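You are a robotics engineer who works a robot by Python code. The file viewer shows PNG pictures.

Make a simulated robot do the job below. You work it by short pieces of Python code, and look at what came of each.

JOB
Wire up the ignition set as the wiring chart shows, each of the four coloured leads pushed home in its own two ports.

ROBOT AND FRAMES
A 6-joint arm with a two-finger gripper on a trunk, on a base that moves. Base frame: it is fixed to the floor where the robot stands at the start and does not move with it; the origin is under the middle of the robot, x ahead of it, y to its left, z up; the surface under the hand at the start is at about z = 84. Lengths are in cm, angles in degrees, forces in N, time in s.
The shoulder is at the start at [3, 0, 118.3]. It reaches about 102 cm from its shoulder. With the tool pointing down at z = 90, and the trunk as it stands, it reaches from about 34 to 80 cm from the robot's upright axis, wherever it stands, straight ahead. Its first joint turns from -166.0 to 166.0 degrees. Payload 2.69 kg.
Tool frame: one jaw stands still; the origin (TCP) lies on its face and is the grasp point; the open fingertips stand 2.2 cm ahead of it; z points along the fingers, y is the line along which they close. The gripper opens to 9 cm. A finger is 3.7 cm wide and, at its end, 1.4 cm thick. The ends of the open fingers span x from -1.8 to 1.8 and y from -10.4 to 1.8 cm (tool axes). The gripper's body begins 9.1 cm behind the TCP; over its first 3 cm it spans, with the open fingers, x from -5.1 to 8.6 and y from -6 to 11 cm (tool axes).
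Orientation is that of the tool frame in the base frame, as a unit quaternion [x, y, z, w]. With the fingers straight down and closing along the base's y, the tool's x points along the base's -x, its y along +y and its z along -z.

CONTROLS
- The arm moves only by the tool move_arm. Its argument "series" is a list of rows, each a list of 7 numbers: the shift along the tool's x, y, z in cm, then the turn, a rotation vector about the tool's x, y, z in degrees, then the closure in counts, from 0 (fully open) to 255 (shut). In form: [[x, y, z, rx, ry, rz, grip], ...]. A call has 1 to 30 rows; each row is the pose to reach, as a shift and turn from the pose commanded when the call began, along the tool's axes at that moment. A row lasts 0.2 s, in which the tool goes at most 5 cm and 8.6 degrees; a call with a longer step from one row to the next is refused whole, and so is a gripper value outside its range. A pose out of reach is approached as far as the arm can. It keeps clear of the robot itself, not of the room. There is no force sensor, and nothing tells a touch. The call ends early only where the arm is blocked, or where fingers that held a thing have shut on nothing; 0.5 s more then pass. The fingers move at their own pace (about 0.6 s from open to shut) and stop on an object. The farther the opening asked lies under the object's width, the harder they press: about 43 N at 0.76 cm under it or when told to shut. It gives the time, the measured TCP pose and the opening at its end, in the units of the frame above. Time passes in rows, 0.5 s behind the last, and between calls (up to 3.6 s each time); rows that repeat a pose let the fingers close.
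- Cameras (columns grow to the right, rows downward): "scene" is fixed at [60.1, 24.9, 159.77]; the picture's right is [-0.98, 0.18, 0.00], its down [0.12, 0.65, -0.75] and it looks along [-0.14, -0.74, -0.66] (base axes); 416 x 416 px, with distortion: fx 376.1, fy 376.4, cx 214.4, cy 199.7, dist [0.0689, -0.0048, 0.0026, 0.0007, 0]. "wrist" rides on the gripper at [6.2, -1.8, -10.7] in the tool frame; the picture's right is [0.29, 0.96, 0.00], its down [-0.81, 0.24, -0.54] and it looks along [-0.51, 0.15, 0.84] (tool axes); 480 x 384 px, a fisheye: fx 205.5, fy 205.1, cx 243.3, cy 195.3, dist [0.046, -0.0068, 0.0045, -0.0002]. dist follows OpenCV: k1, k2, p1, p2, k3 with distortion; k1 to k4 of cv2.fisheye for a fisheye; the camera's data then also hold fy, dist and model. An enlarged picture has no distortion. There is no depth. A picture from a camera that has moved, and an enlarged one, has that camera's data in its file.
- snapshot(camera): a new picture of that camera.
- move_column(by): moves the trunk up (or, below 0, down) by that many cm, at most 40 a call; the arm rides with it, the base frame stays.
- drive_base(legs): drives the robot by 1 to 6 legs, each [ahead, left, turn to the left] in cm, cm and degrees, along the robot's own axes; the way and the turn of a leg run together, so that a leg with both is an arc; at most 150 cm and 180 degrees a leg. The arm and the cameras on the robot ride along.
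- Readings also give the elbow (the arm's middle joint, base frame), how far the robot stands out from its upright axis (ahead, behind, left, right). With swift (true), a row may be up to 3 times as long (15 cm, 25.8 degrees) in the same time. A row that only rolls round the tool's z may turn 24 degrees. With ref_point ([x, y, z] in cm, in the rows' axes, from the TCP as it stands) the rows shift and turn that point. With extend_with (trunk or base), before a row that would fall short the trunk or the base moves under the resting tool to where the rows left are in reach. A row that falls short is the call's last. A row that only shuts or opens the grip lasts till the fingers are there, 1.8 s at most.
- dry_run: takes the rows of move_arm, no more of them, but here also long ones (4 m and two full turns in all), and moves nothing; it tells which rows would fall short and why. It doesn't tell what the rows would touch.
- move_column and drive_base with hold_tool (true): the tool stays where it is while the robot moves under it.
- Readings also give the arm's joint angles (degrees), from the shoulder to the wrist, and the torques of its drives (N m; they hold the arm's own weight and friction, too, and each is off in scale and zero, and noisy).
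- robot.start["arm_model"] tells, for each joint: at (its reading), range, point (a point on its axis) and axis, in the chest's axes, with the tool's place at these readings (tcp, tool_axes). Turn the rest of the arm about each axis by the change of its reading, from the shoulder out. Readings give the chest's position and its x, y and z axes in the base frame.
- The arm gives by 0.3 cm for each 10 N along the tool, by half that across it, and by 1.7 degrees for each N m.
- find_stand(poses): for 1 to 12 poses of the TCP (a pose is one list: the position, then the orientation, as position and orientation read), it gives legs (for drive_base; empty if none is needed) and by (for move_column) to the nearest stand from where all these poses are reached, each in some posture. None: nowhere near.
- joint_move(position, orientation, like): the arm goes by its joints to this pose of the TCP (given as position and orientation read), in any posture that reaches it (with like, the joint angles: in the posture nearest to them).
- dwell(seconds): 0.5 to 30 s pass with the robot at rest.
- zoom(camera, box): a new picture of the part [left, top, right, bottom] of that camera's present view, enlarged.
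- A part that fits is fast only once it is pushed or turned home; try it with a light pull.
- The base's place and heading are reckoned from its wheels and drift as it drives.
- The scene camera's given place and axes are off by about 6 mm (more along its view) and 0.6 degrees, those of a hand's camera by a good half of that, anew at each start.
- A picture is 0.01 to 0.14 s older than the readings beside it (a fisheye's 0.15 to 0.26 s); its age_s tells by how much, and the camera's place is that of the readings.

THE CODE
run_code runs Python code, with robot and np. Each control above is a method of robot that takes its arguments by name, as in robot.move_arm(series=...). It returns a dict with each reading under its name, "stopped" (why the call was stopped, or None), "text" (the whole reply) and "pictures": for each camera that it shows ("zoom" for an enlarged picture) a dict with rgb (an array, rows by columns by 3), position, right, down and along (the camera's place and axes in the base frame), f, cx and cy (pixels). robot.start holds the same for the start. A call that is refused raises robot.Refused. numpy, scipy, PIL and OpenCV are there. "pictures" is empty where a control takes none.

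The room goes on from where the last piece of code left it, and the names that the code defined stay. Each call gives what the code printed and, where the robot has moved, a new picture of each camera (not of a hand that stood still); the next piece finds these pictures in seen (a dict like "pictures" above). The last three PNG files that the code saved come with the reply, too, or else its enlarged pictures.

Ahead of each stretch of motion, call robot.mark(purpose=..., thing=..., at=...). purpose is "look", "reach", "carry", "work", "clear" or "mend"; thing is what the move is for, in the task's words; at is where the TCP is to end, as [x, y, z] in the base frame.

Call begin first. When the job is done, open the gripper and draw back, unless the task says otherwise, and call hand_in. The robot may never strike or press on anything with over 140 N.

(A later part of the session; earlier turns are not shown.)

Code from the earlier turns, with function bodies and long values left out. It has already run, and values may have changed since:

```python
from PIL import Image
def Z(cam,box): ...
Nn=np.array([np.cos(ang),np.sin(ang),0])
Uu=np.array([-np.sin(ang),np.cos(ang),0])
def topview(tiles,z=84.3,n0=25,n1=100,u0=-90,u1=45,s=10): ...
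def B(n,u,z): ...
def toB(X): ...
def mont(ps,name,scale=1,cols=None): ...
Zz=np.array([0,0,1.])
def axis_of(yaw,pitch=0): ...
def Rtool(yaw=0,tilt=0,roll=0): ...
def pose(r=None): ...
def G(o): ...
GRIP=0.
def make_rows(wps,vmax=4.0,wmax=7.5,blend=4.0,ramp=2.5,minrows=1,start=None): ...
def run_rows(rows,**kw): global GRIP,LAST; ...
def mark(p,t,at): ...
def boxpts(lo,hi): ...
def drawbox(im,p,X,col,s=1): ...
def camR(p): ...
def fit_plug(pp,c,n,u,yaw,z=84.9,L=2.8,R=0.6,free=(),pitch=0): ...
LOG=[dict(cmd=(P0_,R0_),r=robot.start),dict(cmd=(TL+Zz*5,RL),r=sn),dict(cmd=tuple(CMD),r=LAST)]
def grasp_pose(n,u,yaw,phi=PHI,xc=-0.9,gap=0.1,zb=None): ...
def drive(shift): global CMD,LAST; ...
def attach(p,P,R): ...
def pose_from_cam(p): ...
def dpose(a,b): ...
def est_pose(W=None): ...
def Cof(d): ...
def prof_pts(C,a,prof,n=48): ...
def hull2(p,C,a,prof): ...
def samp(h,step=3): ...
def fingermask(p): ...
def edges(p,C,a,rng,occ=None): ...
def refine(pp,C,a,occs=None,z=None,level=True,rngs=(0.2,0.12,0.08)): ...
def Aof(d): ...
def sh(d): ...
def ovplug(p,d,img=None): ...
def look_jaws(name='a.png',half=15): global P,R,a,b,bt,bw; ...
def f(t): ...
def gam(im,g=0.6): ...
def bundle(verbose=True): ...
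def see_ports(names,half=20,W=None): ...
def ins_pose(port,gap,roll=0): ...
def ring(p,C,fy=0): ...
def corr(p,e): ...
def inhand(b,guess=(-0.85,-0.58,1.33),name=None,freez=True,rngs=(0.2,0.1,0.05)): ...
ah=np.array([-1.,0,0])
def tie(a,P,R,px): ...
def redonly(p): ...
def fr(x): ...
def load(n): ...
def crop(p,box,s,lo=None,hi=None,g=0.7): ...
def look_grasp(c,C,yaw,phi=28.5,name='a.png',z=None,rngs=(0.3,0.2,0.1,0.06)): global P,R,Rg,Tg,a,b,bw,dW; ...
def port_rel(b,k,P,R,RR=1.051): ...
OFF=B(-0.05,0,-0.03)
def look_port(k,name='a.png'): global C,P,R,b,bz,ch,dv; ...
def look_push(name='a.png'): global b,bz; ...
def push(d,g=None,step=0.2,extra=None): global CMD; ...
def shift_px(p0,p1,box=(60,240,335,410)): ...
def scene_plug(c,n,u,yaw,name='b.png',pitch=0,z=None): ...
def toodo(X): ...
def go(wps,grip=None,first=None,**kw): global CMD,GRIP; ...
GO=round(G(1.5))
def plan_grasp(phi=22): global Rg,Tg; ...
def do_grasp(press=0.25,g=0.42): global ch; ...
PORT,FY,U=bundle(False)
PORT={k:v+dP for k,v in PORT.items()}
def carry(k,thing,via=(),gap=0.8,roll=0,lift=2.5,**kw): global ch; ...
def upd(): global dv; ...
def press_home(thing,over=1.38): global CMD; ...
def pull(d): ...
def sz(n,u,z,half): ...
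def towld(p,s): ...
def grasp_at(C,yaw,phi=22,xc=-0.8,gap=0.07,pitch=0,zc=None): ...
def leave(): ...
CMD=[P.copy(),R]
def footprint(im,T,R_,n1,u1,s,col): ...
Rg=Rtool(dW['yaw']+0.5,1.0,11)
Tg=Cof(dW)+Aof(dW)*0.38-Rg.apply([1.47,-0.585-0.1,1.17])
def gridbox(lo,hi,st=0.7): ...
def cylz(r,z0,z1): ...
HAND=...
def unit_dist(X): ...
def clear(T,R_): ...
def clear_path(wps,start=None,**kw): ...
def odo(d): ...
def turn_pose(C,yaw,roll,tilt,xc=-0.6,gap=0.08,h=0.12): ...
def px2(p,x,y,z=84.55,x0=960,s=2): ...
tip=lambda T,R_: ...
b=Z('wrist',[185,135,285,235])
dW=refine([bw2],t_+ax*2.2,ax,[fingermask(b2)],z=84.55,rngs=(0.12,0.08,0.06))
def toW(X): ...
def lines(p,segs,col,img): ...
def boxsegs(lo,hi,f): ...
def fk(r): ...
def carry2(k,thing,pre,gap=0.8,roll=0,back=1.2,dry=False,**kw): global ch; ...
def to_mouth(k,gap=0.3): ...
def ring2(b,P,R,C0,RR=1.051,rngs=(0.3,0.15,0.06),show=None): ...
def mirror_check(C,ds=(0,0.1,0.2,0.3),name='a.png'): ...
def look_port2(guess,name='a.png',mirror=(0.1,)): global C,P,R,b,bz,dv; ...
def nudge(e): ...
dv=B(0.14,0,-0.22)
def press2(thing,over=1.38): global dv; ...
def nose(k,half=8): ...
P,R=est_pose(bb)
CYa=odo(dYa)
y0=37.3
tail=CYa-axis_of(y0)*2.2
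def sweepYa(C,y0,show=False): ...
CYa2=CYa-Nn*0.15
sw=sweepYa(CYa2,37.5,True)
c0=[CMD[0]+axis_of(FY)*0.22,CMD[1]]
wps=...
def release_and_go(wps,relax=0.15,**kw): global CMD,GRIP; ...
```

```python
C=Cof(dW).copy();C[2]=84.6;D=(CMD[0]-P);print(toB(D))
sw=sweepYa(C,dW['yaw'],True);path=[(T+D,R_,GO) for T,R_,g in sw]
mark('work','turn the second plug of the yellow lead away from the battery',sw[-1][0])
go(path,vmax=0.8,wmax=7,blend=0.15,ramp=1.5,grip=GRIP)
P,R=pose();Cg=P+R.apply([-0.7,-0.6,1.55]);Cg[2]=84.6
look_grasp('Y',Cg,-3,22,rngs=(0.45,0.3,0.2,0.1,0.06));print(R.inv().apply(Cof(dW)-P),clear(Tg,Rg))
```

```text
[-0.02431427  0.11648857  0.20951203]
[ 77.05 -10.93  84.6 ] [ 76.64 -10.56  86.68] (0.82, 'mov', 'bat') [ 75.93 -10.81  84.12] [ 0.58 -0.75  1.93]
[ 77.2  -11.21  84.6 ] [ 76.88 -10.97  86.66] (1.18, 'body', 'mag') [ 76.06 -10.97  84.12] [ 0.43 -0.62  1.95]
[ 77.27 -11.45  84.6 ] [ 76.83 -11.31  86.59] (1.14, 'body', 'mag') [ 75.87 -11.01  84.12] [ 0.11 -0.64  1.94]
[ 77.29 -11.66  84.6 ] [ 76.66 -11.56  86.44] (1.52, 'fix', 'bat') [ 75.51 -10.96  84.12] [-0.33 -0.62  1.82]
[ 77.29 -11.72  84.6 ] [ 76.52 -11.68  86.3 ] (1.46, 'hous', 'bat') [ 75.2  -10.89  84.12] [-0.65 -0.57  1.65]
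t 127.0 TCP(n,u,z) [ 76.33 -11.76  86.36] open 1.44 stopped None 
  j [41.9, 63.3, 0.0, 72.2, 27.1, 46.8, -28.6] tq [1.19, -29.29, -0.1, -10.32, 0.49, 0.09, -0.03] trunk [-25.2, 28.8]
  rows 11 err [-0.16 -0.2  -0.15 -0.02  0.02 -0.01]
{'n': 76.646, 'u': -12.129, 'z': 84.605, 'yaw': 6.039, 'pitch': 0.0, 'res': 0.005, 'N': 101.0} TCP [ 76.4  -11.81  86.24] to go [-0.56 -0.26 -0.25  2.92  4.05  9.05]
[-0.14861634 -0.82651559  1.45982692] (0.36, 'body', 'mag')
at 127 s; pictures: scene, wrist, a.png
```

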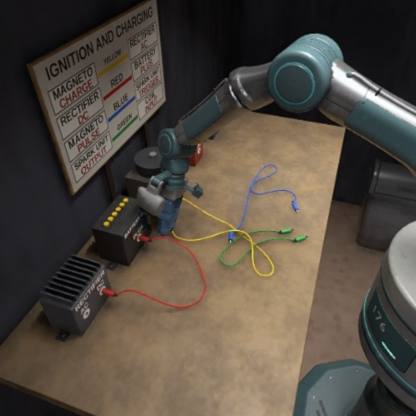

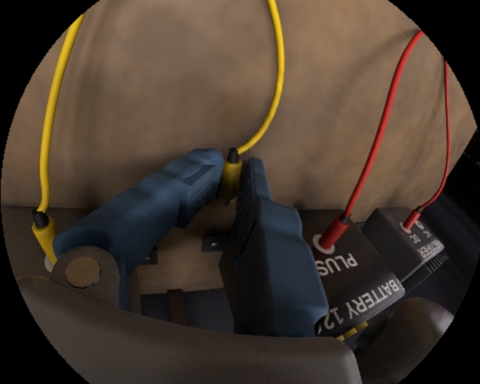

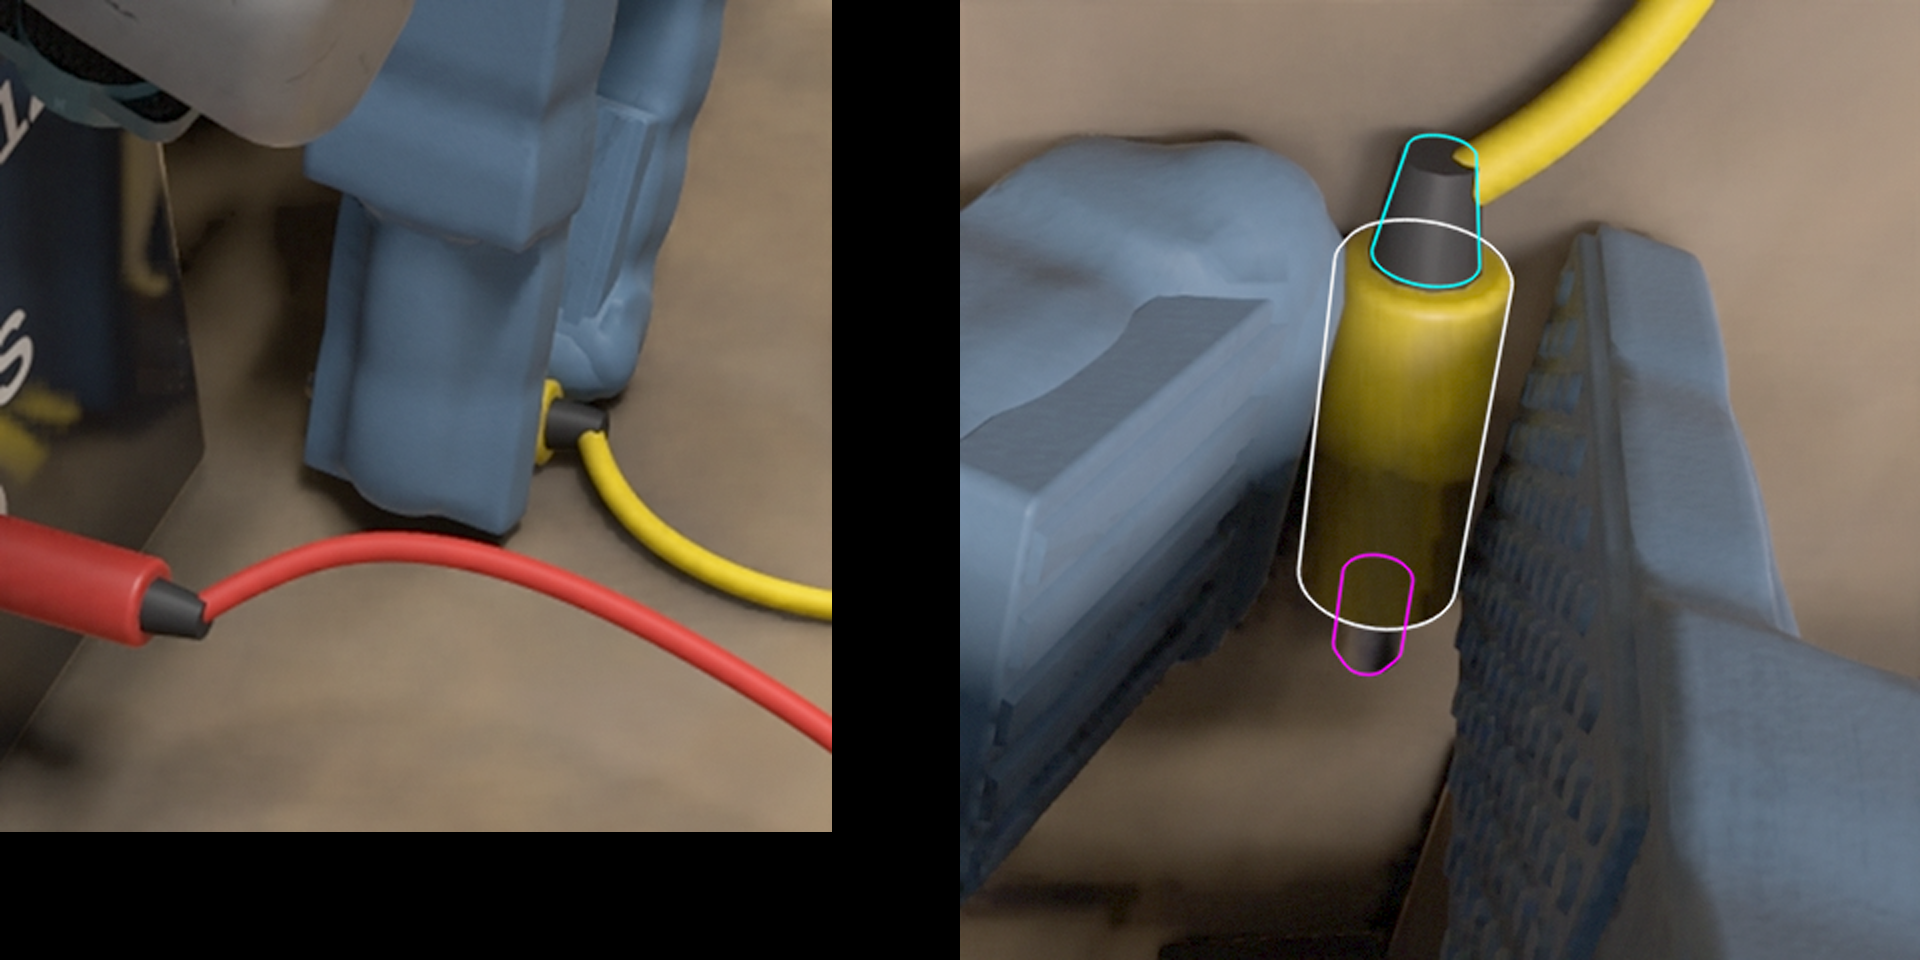

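```python
C=Cof(dW).copy();D=B(0.08,0.2,0.2)
T1,R1=grasp_at(C,4.5,phi=20,xc=-0.2,gap=0.22,pitch=3);T1[2]=P[2]+0.05
T2,R2=grasp_at(C,3.5,xc=-0.9,gap=0.17);print(toB(T1),toB(T2),clear(T1,R1),clear(T2,R2))
mark('reach','second plug of the yellow lead',T2)
T2[2]=86.22
go([(T1+D,R1,GO),(T2+D,R2,GO)],vmax=0.6,wmax=7,blend=0.05,ramp=1.2,grip=GRIP)
look_grasp('Y',C,5,22,rngs=(0.45,0.3,0.2,0.1,0.06));print(R.inv().apply(Cof(dW)-P),clear(Tg,Rg))
```

```text
[ 76.34672041 -11.79886603  86.28987727] [ 75.73188292 -11.92968746  85.98984413] (0.55, 'body', 'mag') (0.89, 'body', 'mag')
t 128.0 TCP(n,u,z) [ 75.76 -11.99  86.26] open 1.44 stopped None 
  j [42.7, 66.5, 0.0, 65.7, 25.7, 56.8, -32.0] tq [0.47, -27.97, 0.13, -10.08, 0.38, 0.39, 0.01] trunk [-25.2, 28.8]
  rows 4 err [-0.06 -0.26 -0.16  0.26  0.14 -0.17]
{'n': 76.062, 'u': -12.605, 'z': 85.359, 'yaw': 15.983, 'pitch': 0.0, 'res': 0.012, 'N': 89.0} TCP [ 75.84 -11.96  86.23] to go [-0.58 -0.72  0.51 -0.21 -0.13 12.61]
[-0.18932117 -0.93756332  0.56226748] (-0.49, 'body', 'mag')
at 128 s; pictures: scene, wrist, a.png
```

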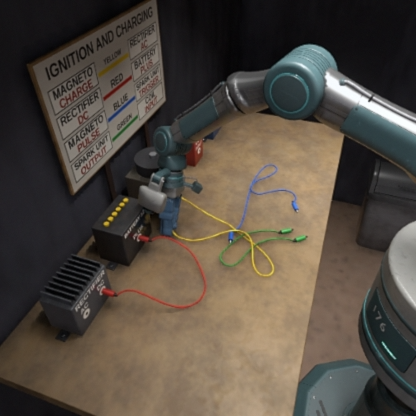

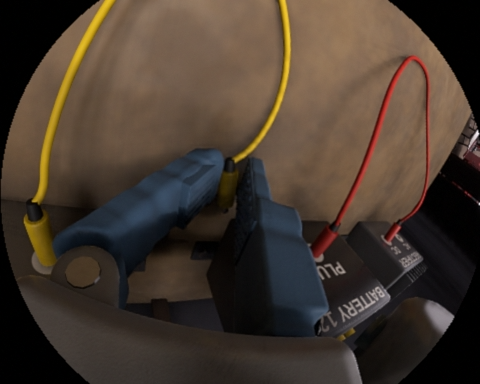

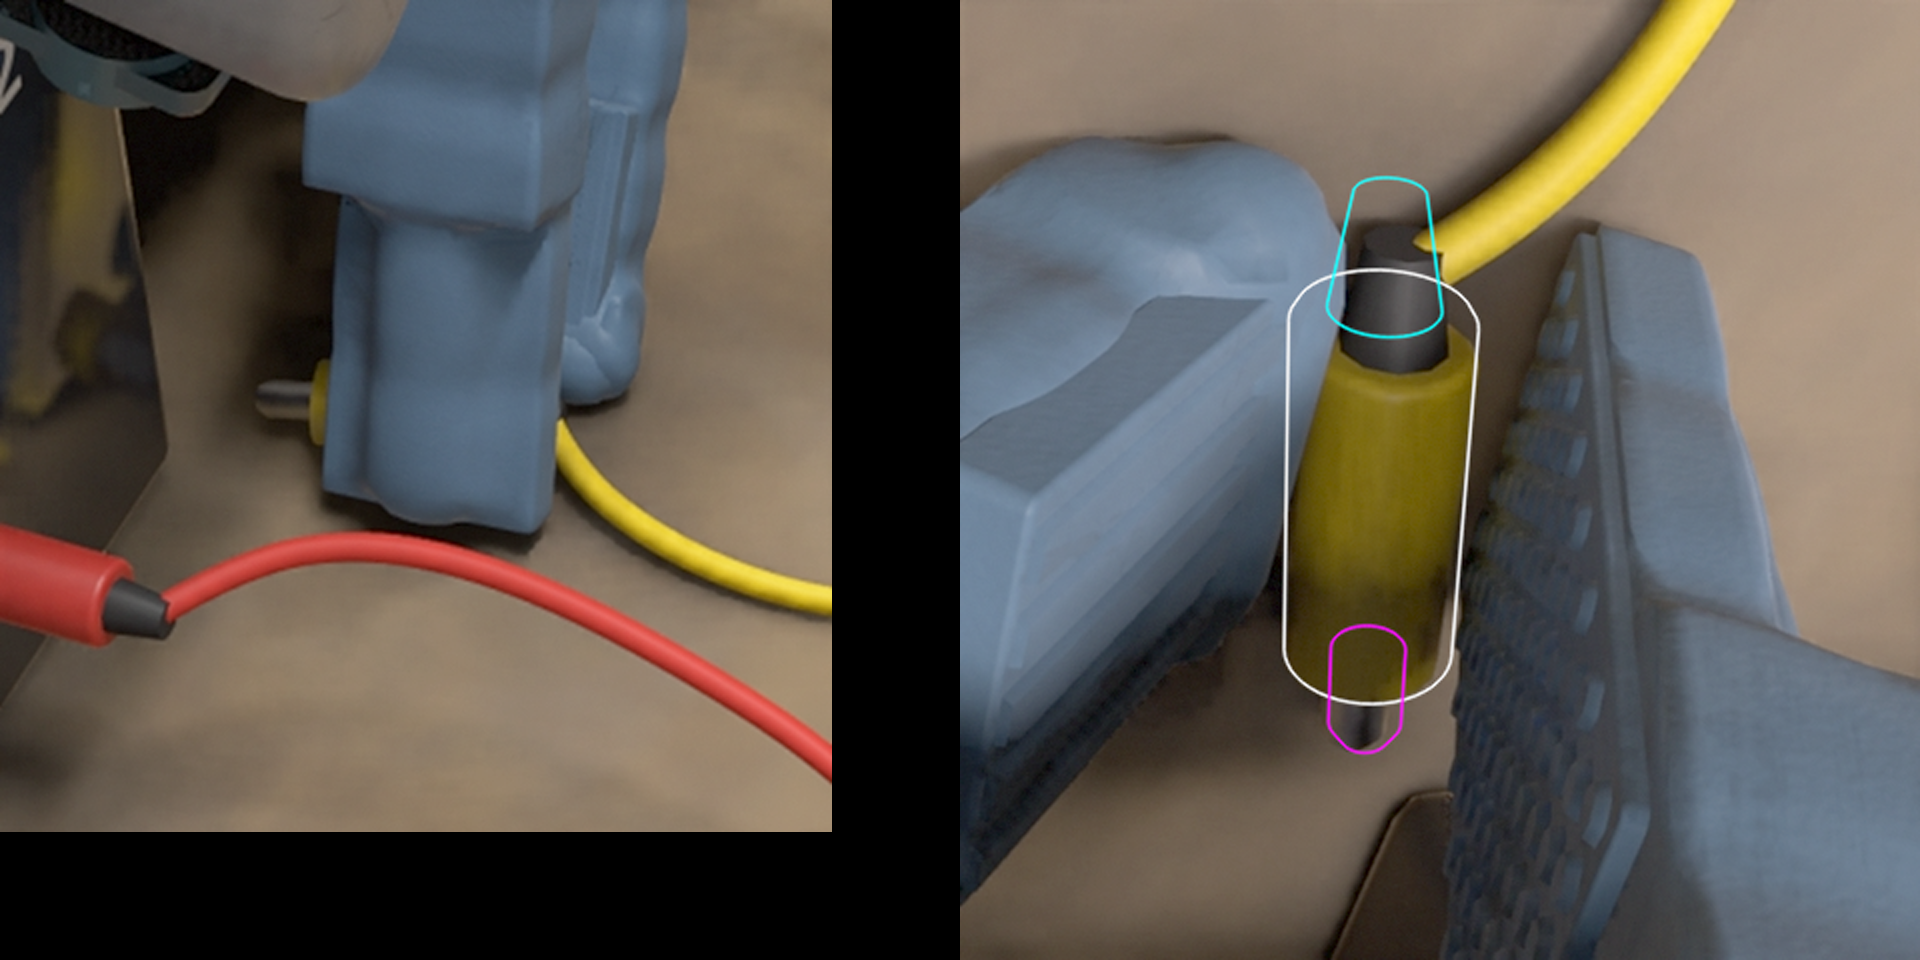

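```python
E=CMD[0]-Uu*0.08;E[2]=85.9
go([(E,CMD[1],G(1.05))],vmax=0.3,ramp=1,grip=[G(1.05),G(0.42)])
look_jaws(half=22);ch=inhand(b,(-0.9,-0.585,1.3),name='b.png',rngs=(0.3,0.2,0.1,0.05));print('h',-R.apply(ch)[2])
```

```text
t 129.3 TCP(n,u,z) [ 75.76 -11.95  86.01] open 0.89 stopped None 
  j [42.8, 66.9, 0.0, 65.3, 25.8, 56.9, -32.3] tq [2.13, -26.35, 0.3, -9.9, -0.22, -0.88, -0.13] trunk [-25.2, 28.8]
  rows 5 err [-0.05 -0.14  0.11  0.25  0.09  0.07]
in hand [-1.169 -0.564  1.385] [0.003, 0.005, 0.021, 0.014]
h 1.4958512668778627
at 129 s; pictures: scene, wrist, a.png, b.png
```

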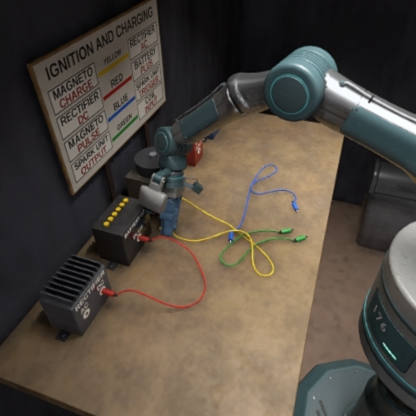

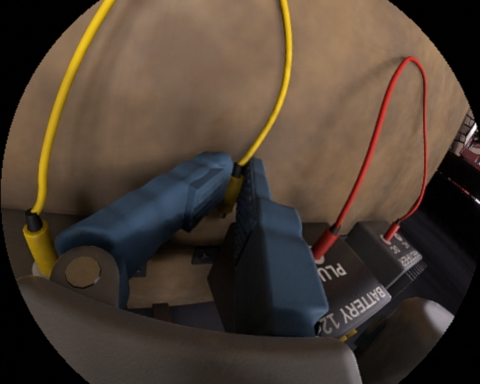

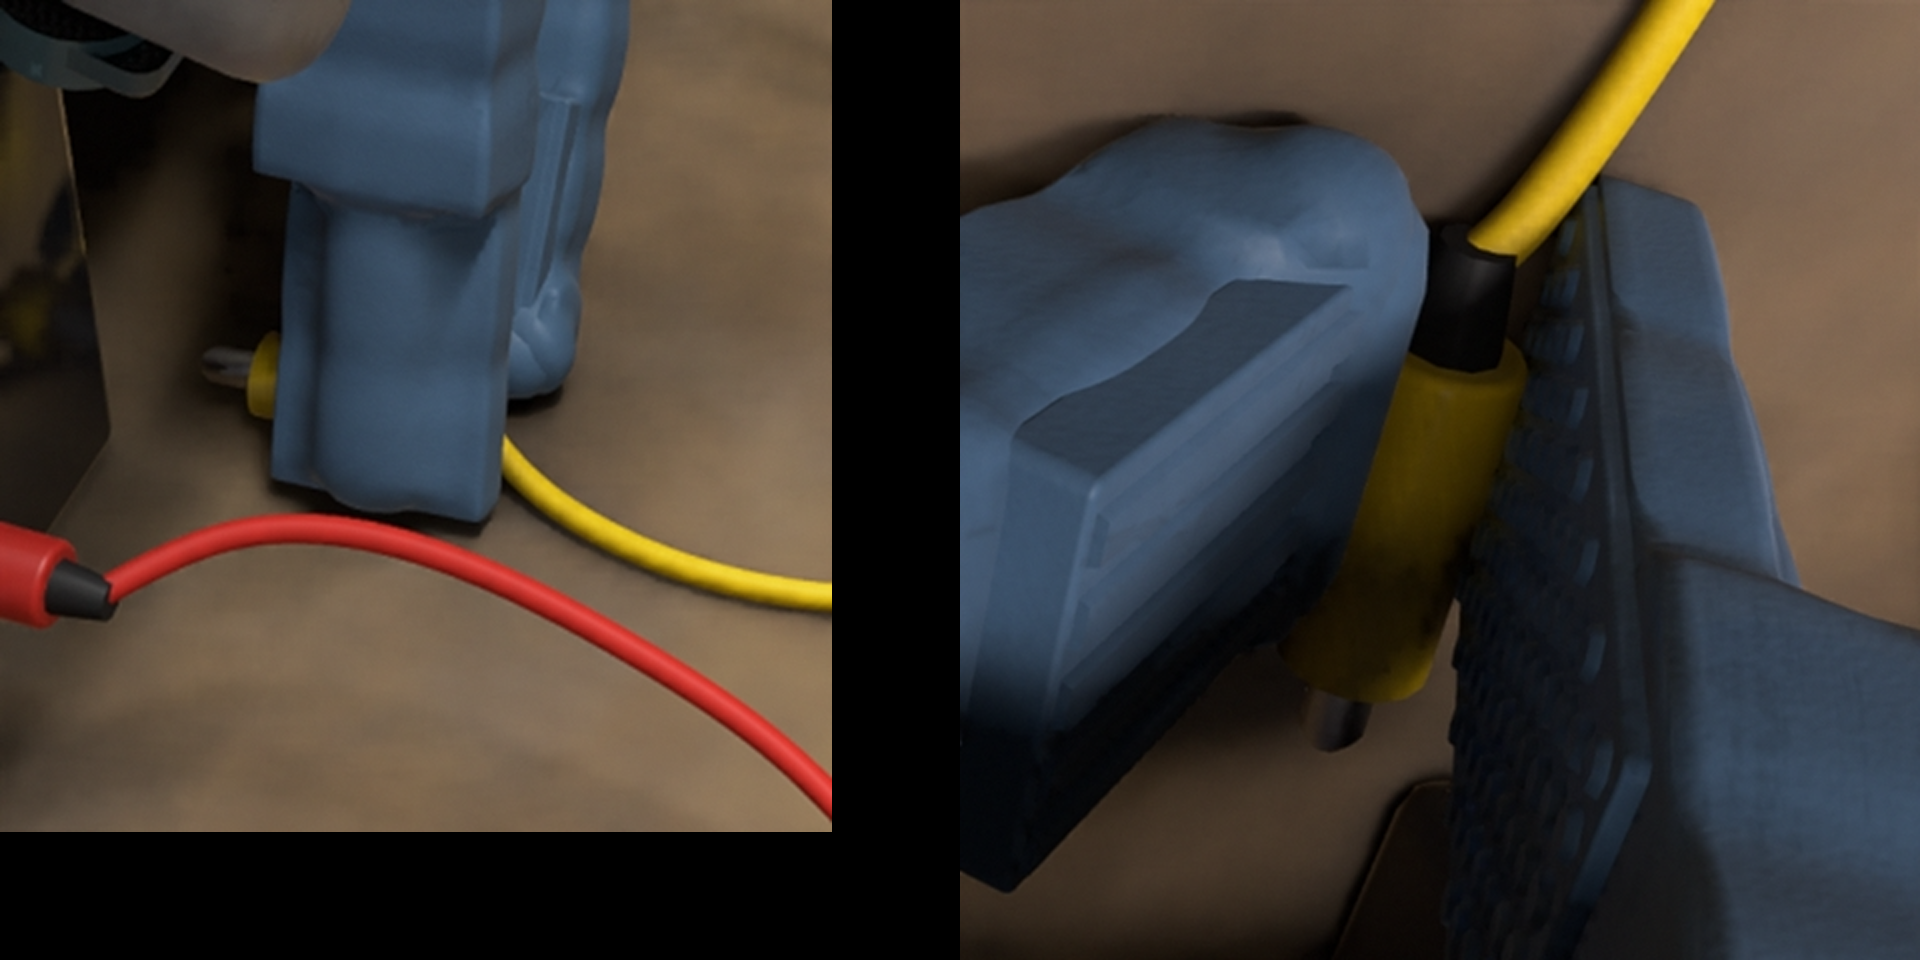

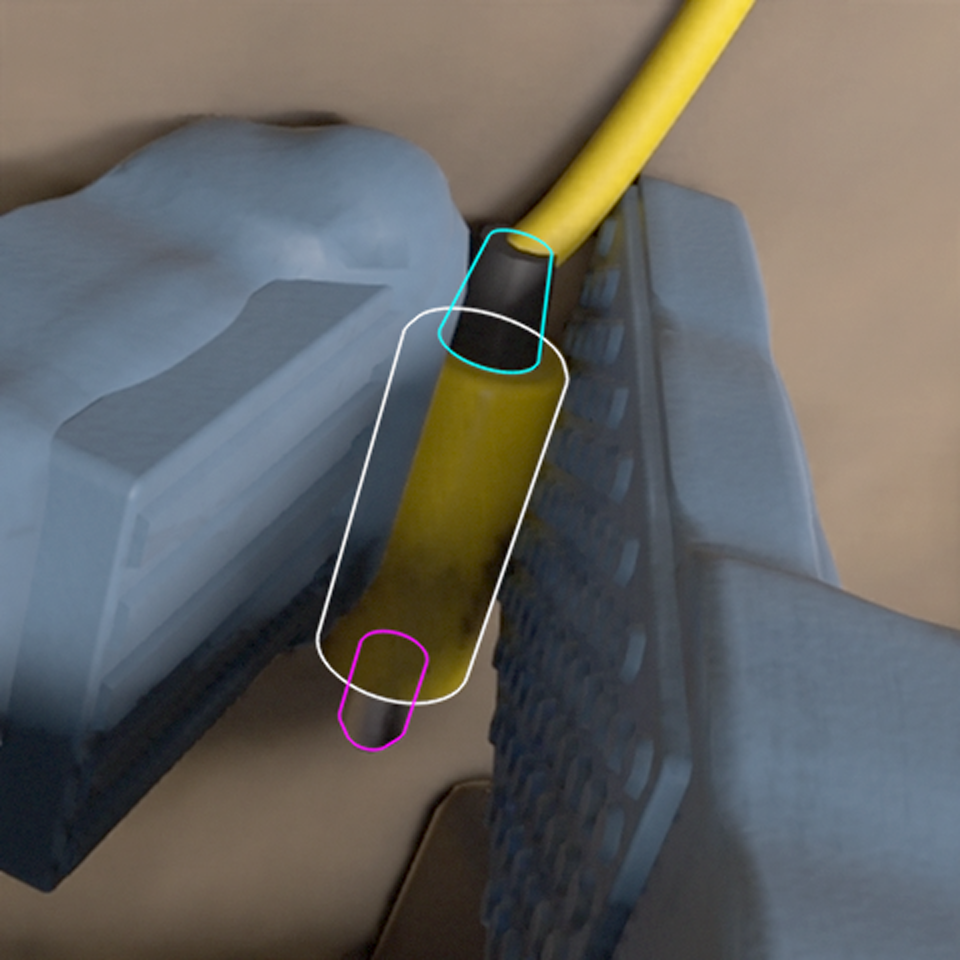

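```python
def carry3(k,thing,pre,gap=0.55,roll=0,back=1.5,off=None,**kw):
    global ch
    Ti,Ri=ins_pose(k,gap,roll);off=OFF if off is None else off
    wps=[(p,q or Ri,GRIP) for p,q in pre]+[(Ti-off-Nn*back+Zz*0.1,Ri,GRIP),(Ti-off,Ri,GRIP)]
    kw.setdefault('vmax',2.6);kw.setdefault('blend',2);kw.setdefault('ramp',3)
    c=clear_path(wps,blend=kw['blend']);print('clear',c,'home',sorted((round(float(v),2),h,u) for h,pts in HAND.items() for u,v in unit_dist(ins_pose(k,-0.9,roll)[0]+Ri.apply(pts)).items())[:4])
    assert c[0]>0.4
    mark('carry',thing,ins_pose(k,-0.9,roll)[0])
    go(wps,grip=GRIP,**kw)
    P_,R_=pose();look_port2(PORT[k]-P_-R_.apply(ch+2.32*ah))
ch=np.array([-1.12,-0.585,1.29])
carry3('AC','second plug of the yellow lead to Rectifier AC',[(CMD[0]+B(-0.6,0,3),CMD[1]),(B(71,-10,96),Rtool(2,0,15)),(B(69,4,99),Rtool(0,0,6)),(B(71.5,19,95),None)],gap=0.7,vmax=3.2,blend=4,ramp=4)
```

```text
clear (0.97, 'body', 'mag') home [(0.67, 'fix', 'rect'), (0.67, 'mov', 'rect'), (0.97, 'fix', 'fins'), (0.97, 'mov', 'fins')]
t 133.6 TCP(n,u,z) [75.99 19.43 89.62] open 0.89 stopped None 
  j [9.8, 65.3, 0.0, 59.3, 0.2, 55.2, 20.3] tq [0.8, -31.16, 0.16, -10.8, 0.13, -0.17, -0.06] trunk [-25.2, 28.8]
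  rows 20 err [ 0.01 -0.06 -0.08  0.22  0.06  0.2 ]
in hand [-1.157 -0.579  1.356] [0.005, 0.009, 0.012, 0.011]
ring2 [80.03 18.87 88.47] res 0.0034 N 112
port - pin tip [0.6 0.  0.2]
at 134 s; pictures: scene, wrist, a.png
```

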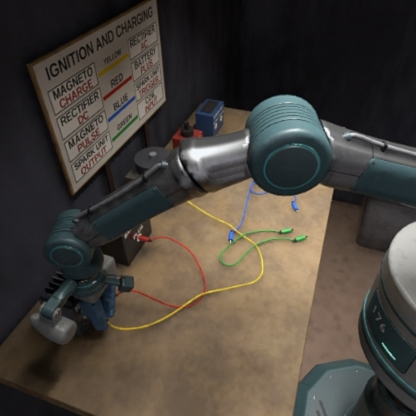

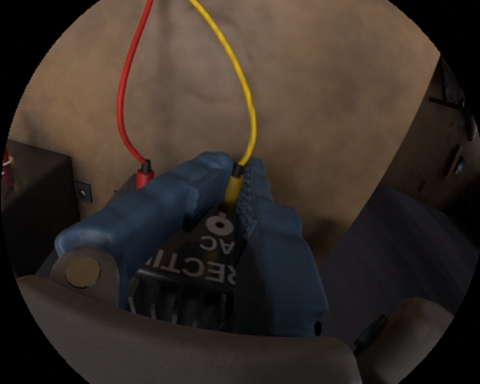

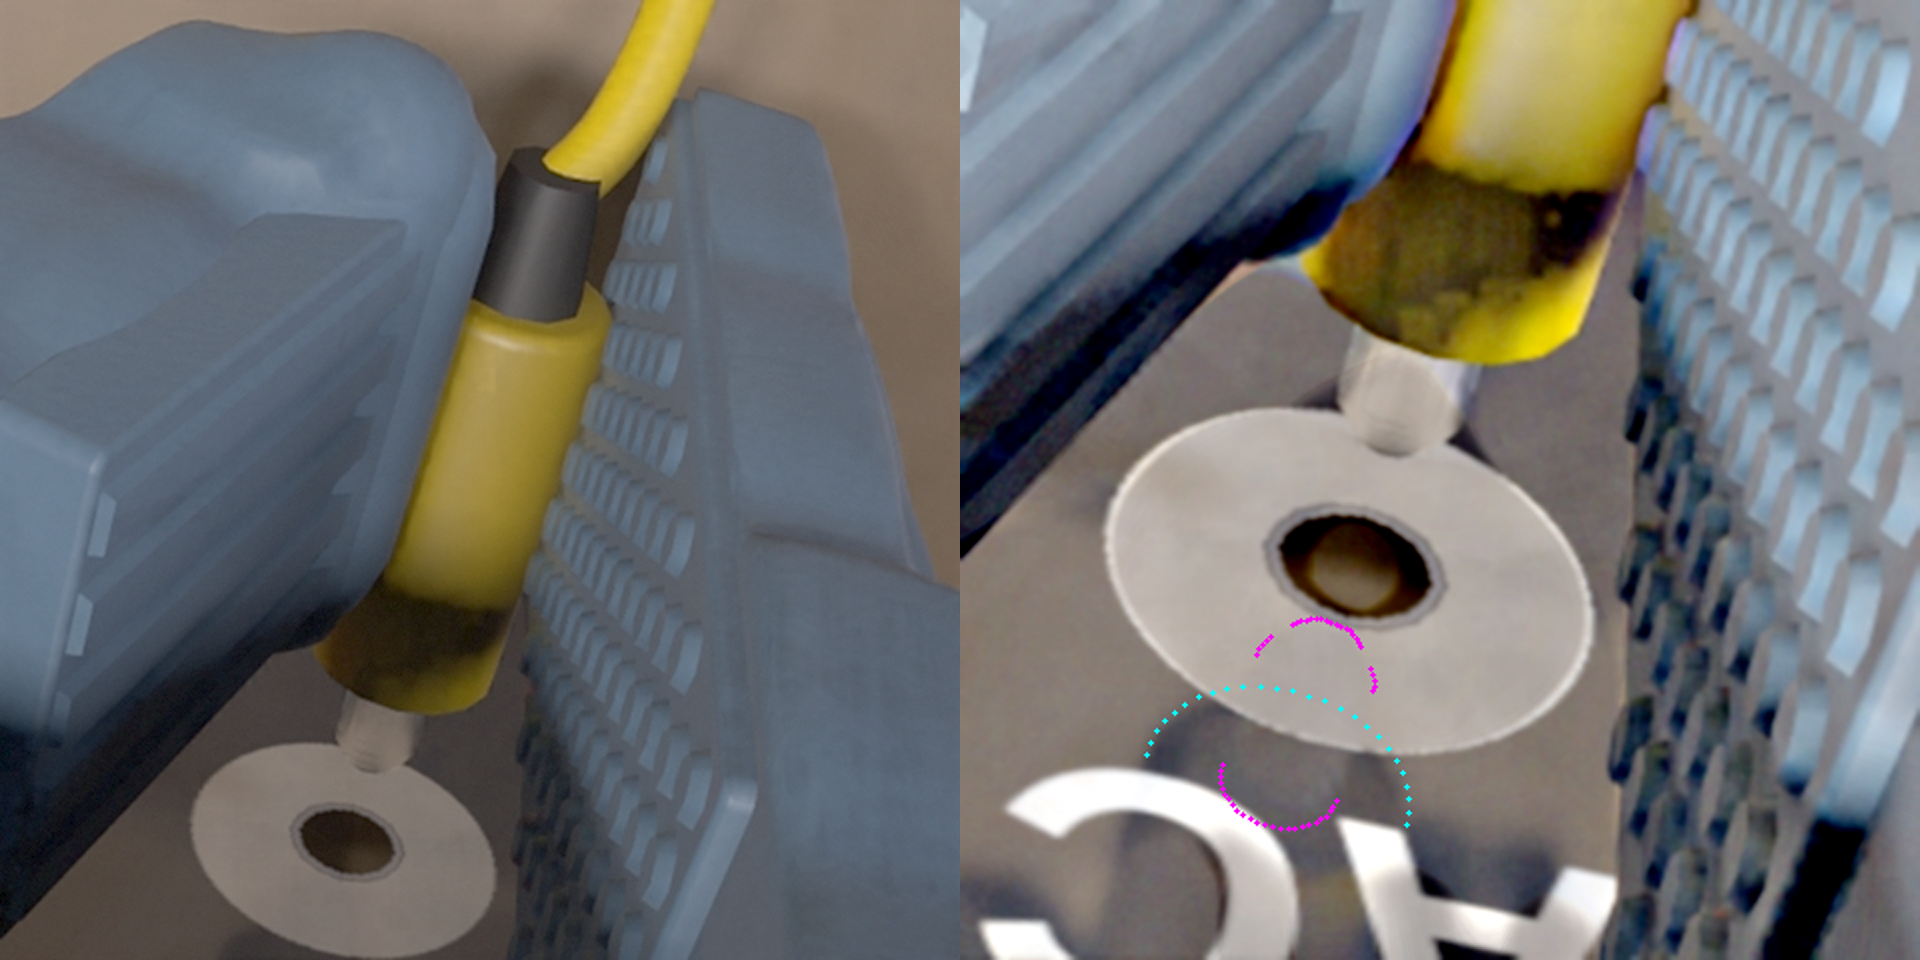

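```python
ch=np.array([-1.135,-0.583,1.32]);nudge(B(0.38,0,0.19))
```

```text
t 134.6 TCP(n,u,z) [76.39 19.28 89.57] open 0.89 stopped None 
  j [9.9, 65.7, 0.0, 58.2, 0.2, 55.7, 20.1] tq [0.01, -31.16, -0.24, -10.91, 0.07, -0.2, 0.0] trunk [-25.2, 28.8]
  rows 4 err [ 0.03 -0.21 -0.32  0.25 -0.05  0.2 ]
in hand [-1.139 -0.582  1.32 ] [0.004, 0.02, 0.006, 0.012]
ring2 [80.04 18.89 88.38] res 0.0033 N 107
port - pin tip [0.24 0.09 0.11]
at 136 s; pictures: scene, wrist, a.png
```

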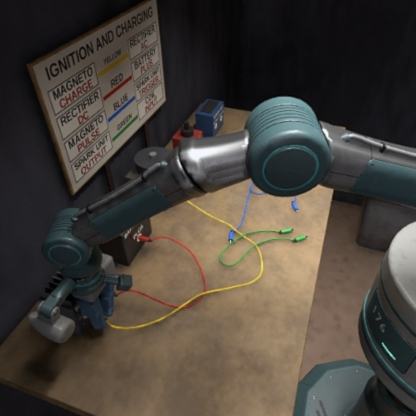

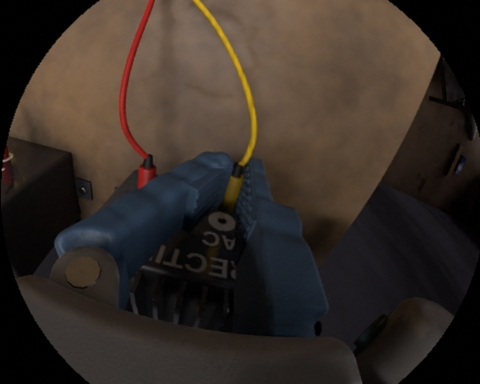

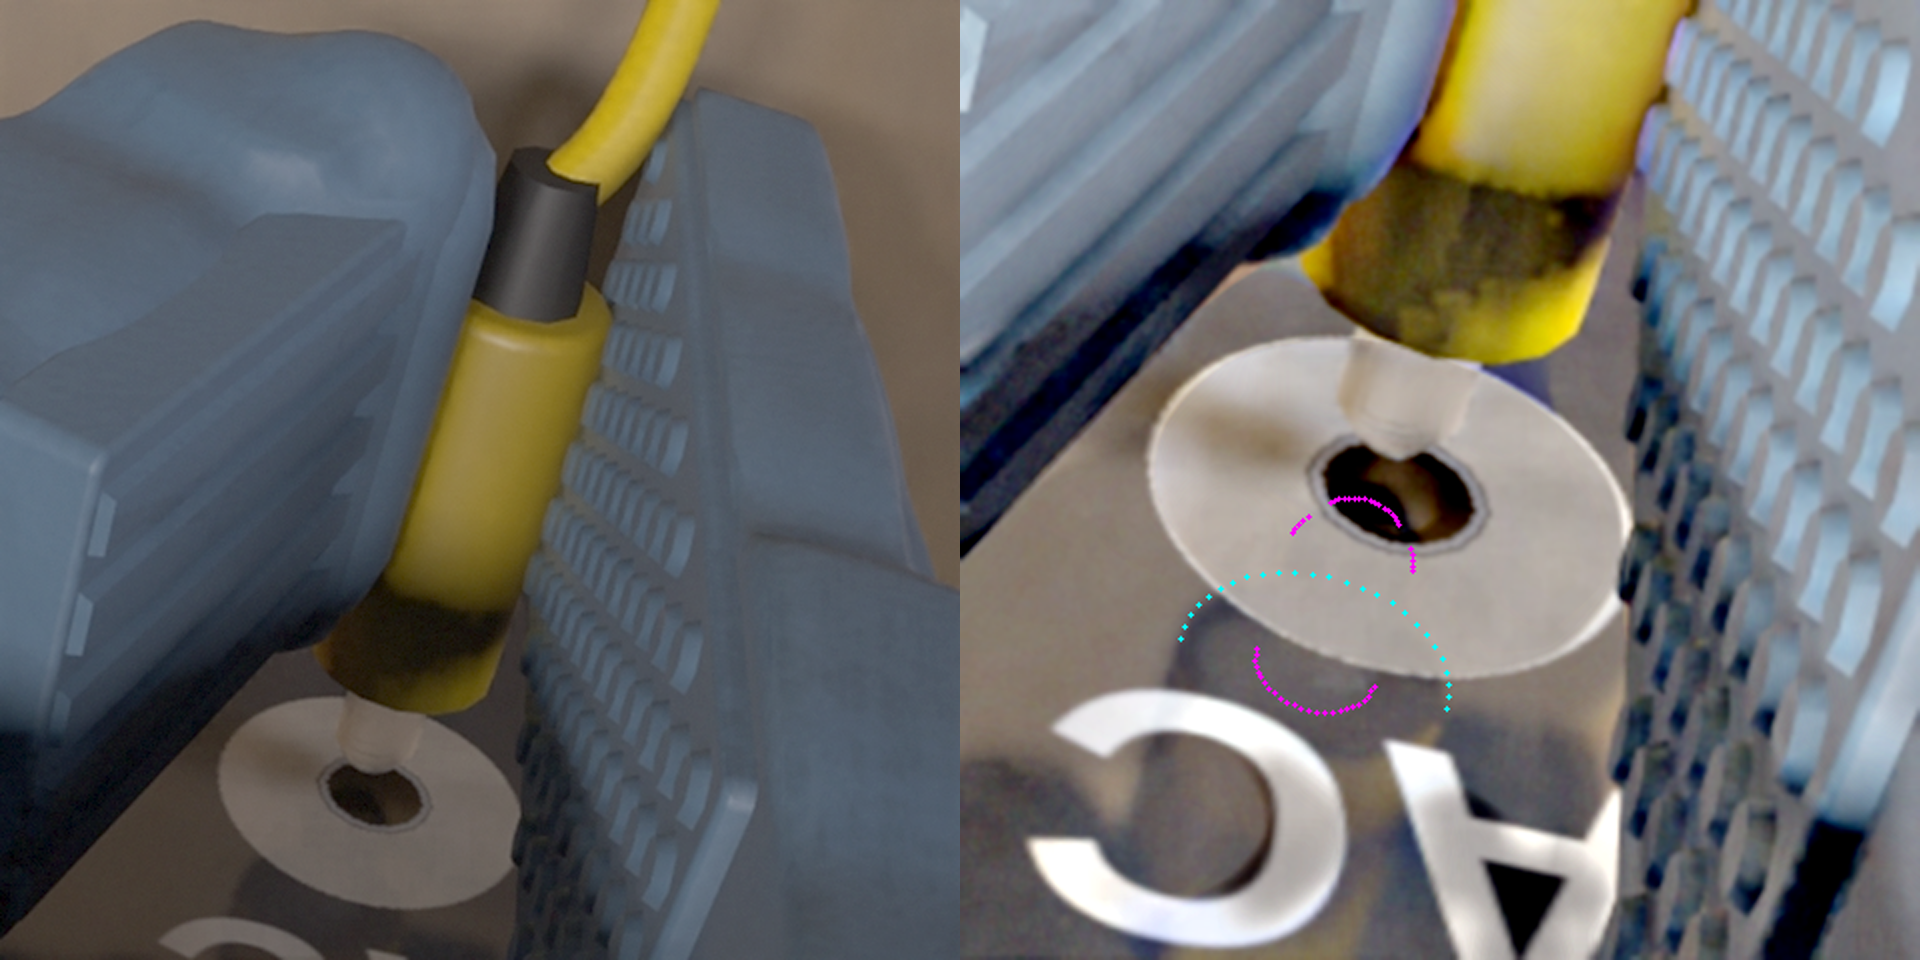

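```python
def press3(thing,over=1.45):
    global CMD
    ax=axis_of(FY);gap=dv@ax;lat=dv-ax*gap
    mark('work',thing,P+ax*(gap+0.95))
    ss=np.r_[0.05,np.linspace(0.2,gap+over,int(np.ceil((gap+over)/0.2)))]
    rows=[[*map(float,CMD[1].inv().apply(ax*s_+lat)),0,0,0,255. if s_>gap+0.75 else GRIP] for s_ in ss]
    r=run_rows(rows);CMD=[CMD[0]+ax*(gap+over)+lat,CMD[1]]
    if r['stopped']: CMD=list(pose(r))
    look_push();depth()
def depth():
    global P,R,C
    bb=Z('wrist',[200,195,250,245]);P,R=est_pose(bb);C=ring2(bb,P,R,P+R.apply(ch+1.5*ah),RR=1.057,rngs=(0.2,0.08,0.06));upd()
press3('press the yellow plug home in Rectifier AC')
```

```text
t 138.0 TCP(n,u,z) [77.53 19.47 89.74] open 0.89 stopped None 
  j [10.2, 68.6, 0.0, 51.9, 0.3, 59.7, 20.0] tq [4.09, -33.29, 0.24, -16.09, -0.69, -3.11, -0.15] trunk [-25.2, 28.8]
in hand [-1.447 -0.475  1.935] [0.004, 0.043, 0.017, 0.019]
ring2 [80.09 18.86 88.38] res 0.0017 N 40
port - pin tip [-0.91  0.01 -0.04]
at 138 s; pictures: scene, wrist, a.png
```

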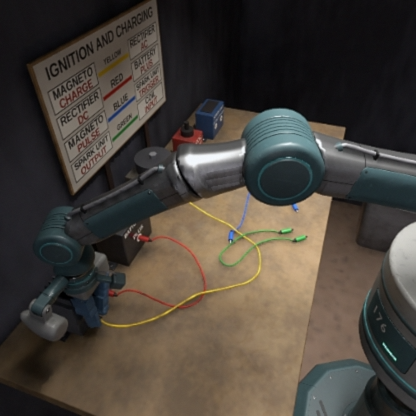

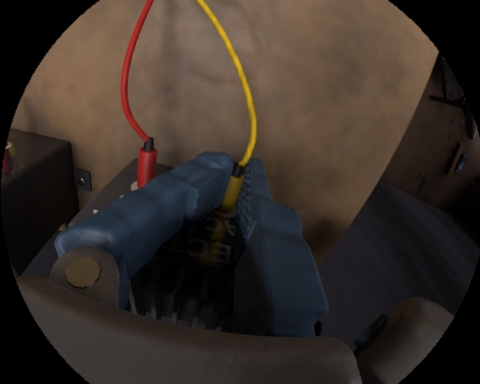

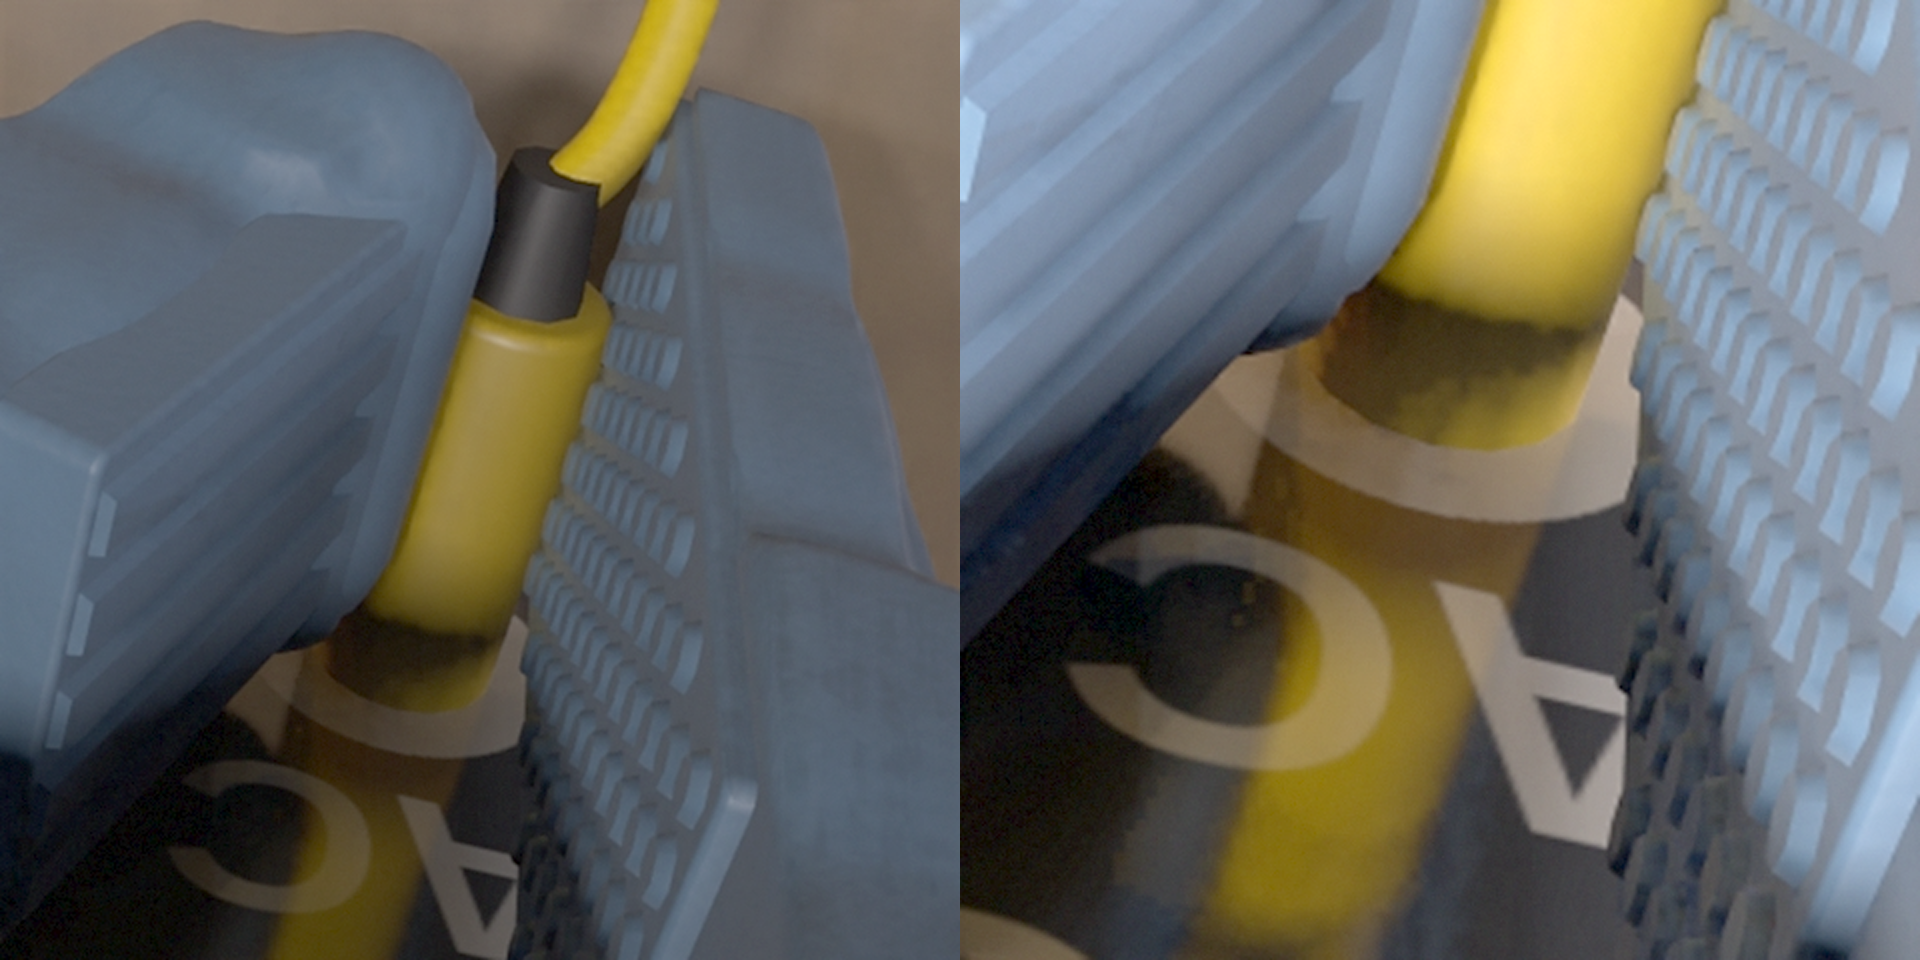

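```python
mark('work','light pull on the yellow plug in Rectifier AC',CMD[0]-axis_of(FY)*0.72);pull(0.72);depth()
tiles=[sz(n_,u_,84.3,26) for n_ in (44,54,64) for u_ in (-6,-18,-30)]
Image.fromarray(np.asarray(gam(topview(tiles,84.4,37,70,-38,2,30),0.8)).astype(np.uint8)).save('c.png')
mont([gam(sz(57.5,-16,84.4,20)['rgb'],0.8),gam(sz(52,-14,84.4,20)['rgb'],0.8)],'b.png',2)
```

```text
t 138.8 TCP(n,u,z) [77.51 19.46 89.72] open 0.89 stopped None 
  j [10.2, 67.4, 0.0, 54.2, 0.2, 58.0, 19.9] tq [1.55, -30.88, 0.3, -10.36, 0.13, 0.51, 0.05] trunk [-25.2, 28.8]
in hand [-1.441 -0.482  1.921] [0.004, 0.057, 0.019, 0.015]
(np.int64(0), np.int64(1), 1.0, 'cm in', np.float64(-0.01))
ring2 [81.1  19.03 87.03] res 0.0113 N 51
port - pin tip [ 0.15  0.12 -1.37]
at 139 s; pictures: scene, wrist, a.png, c.png, b.png
```

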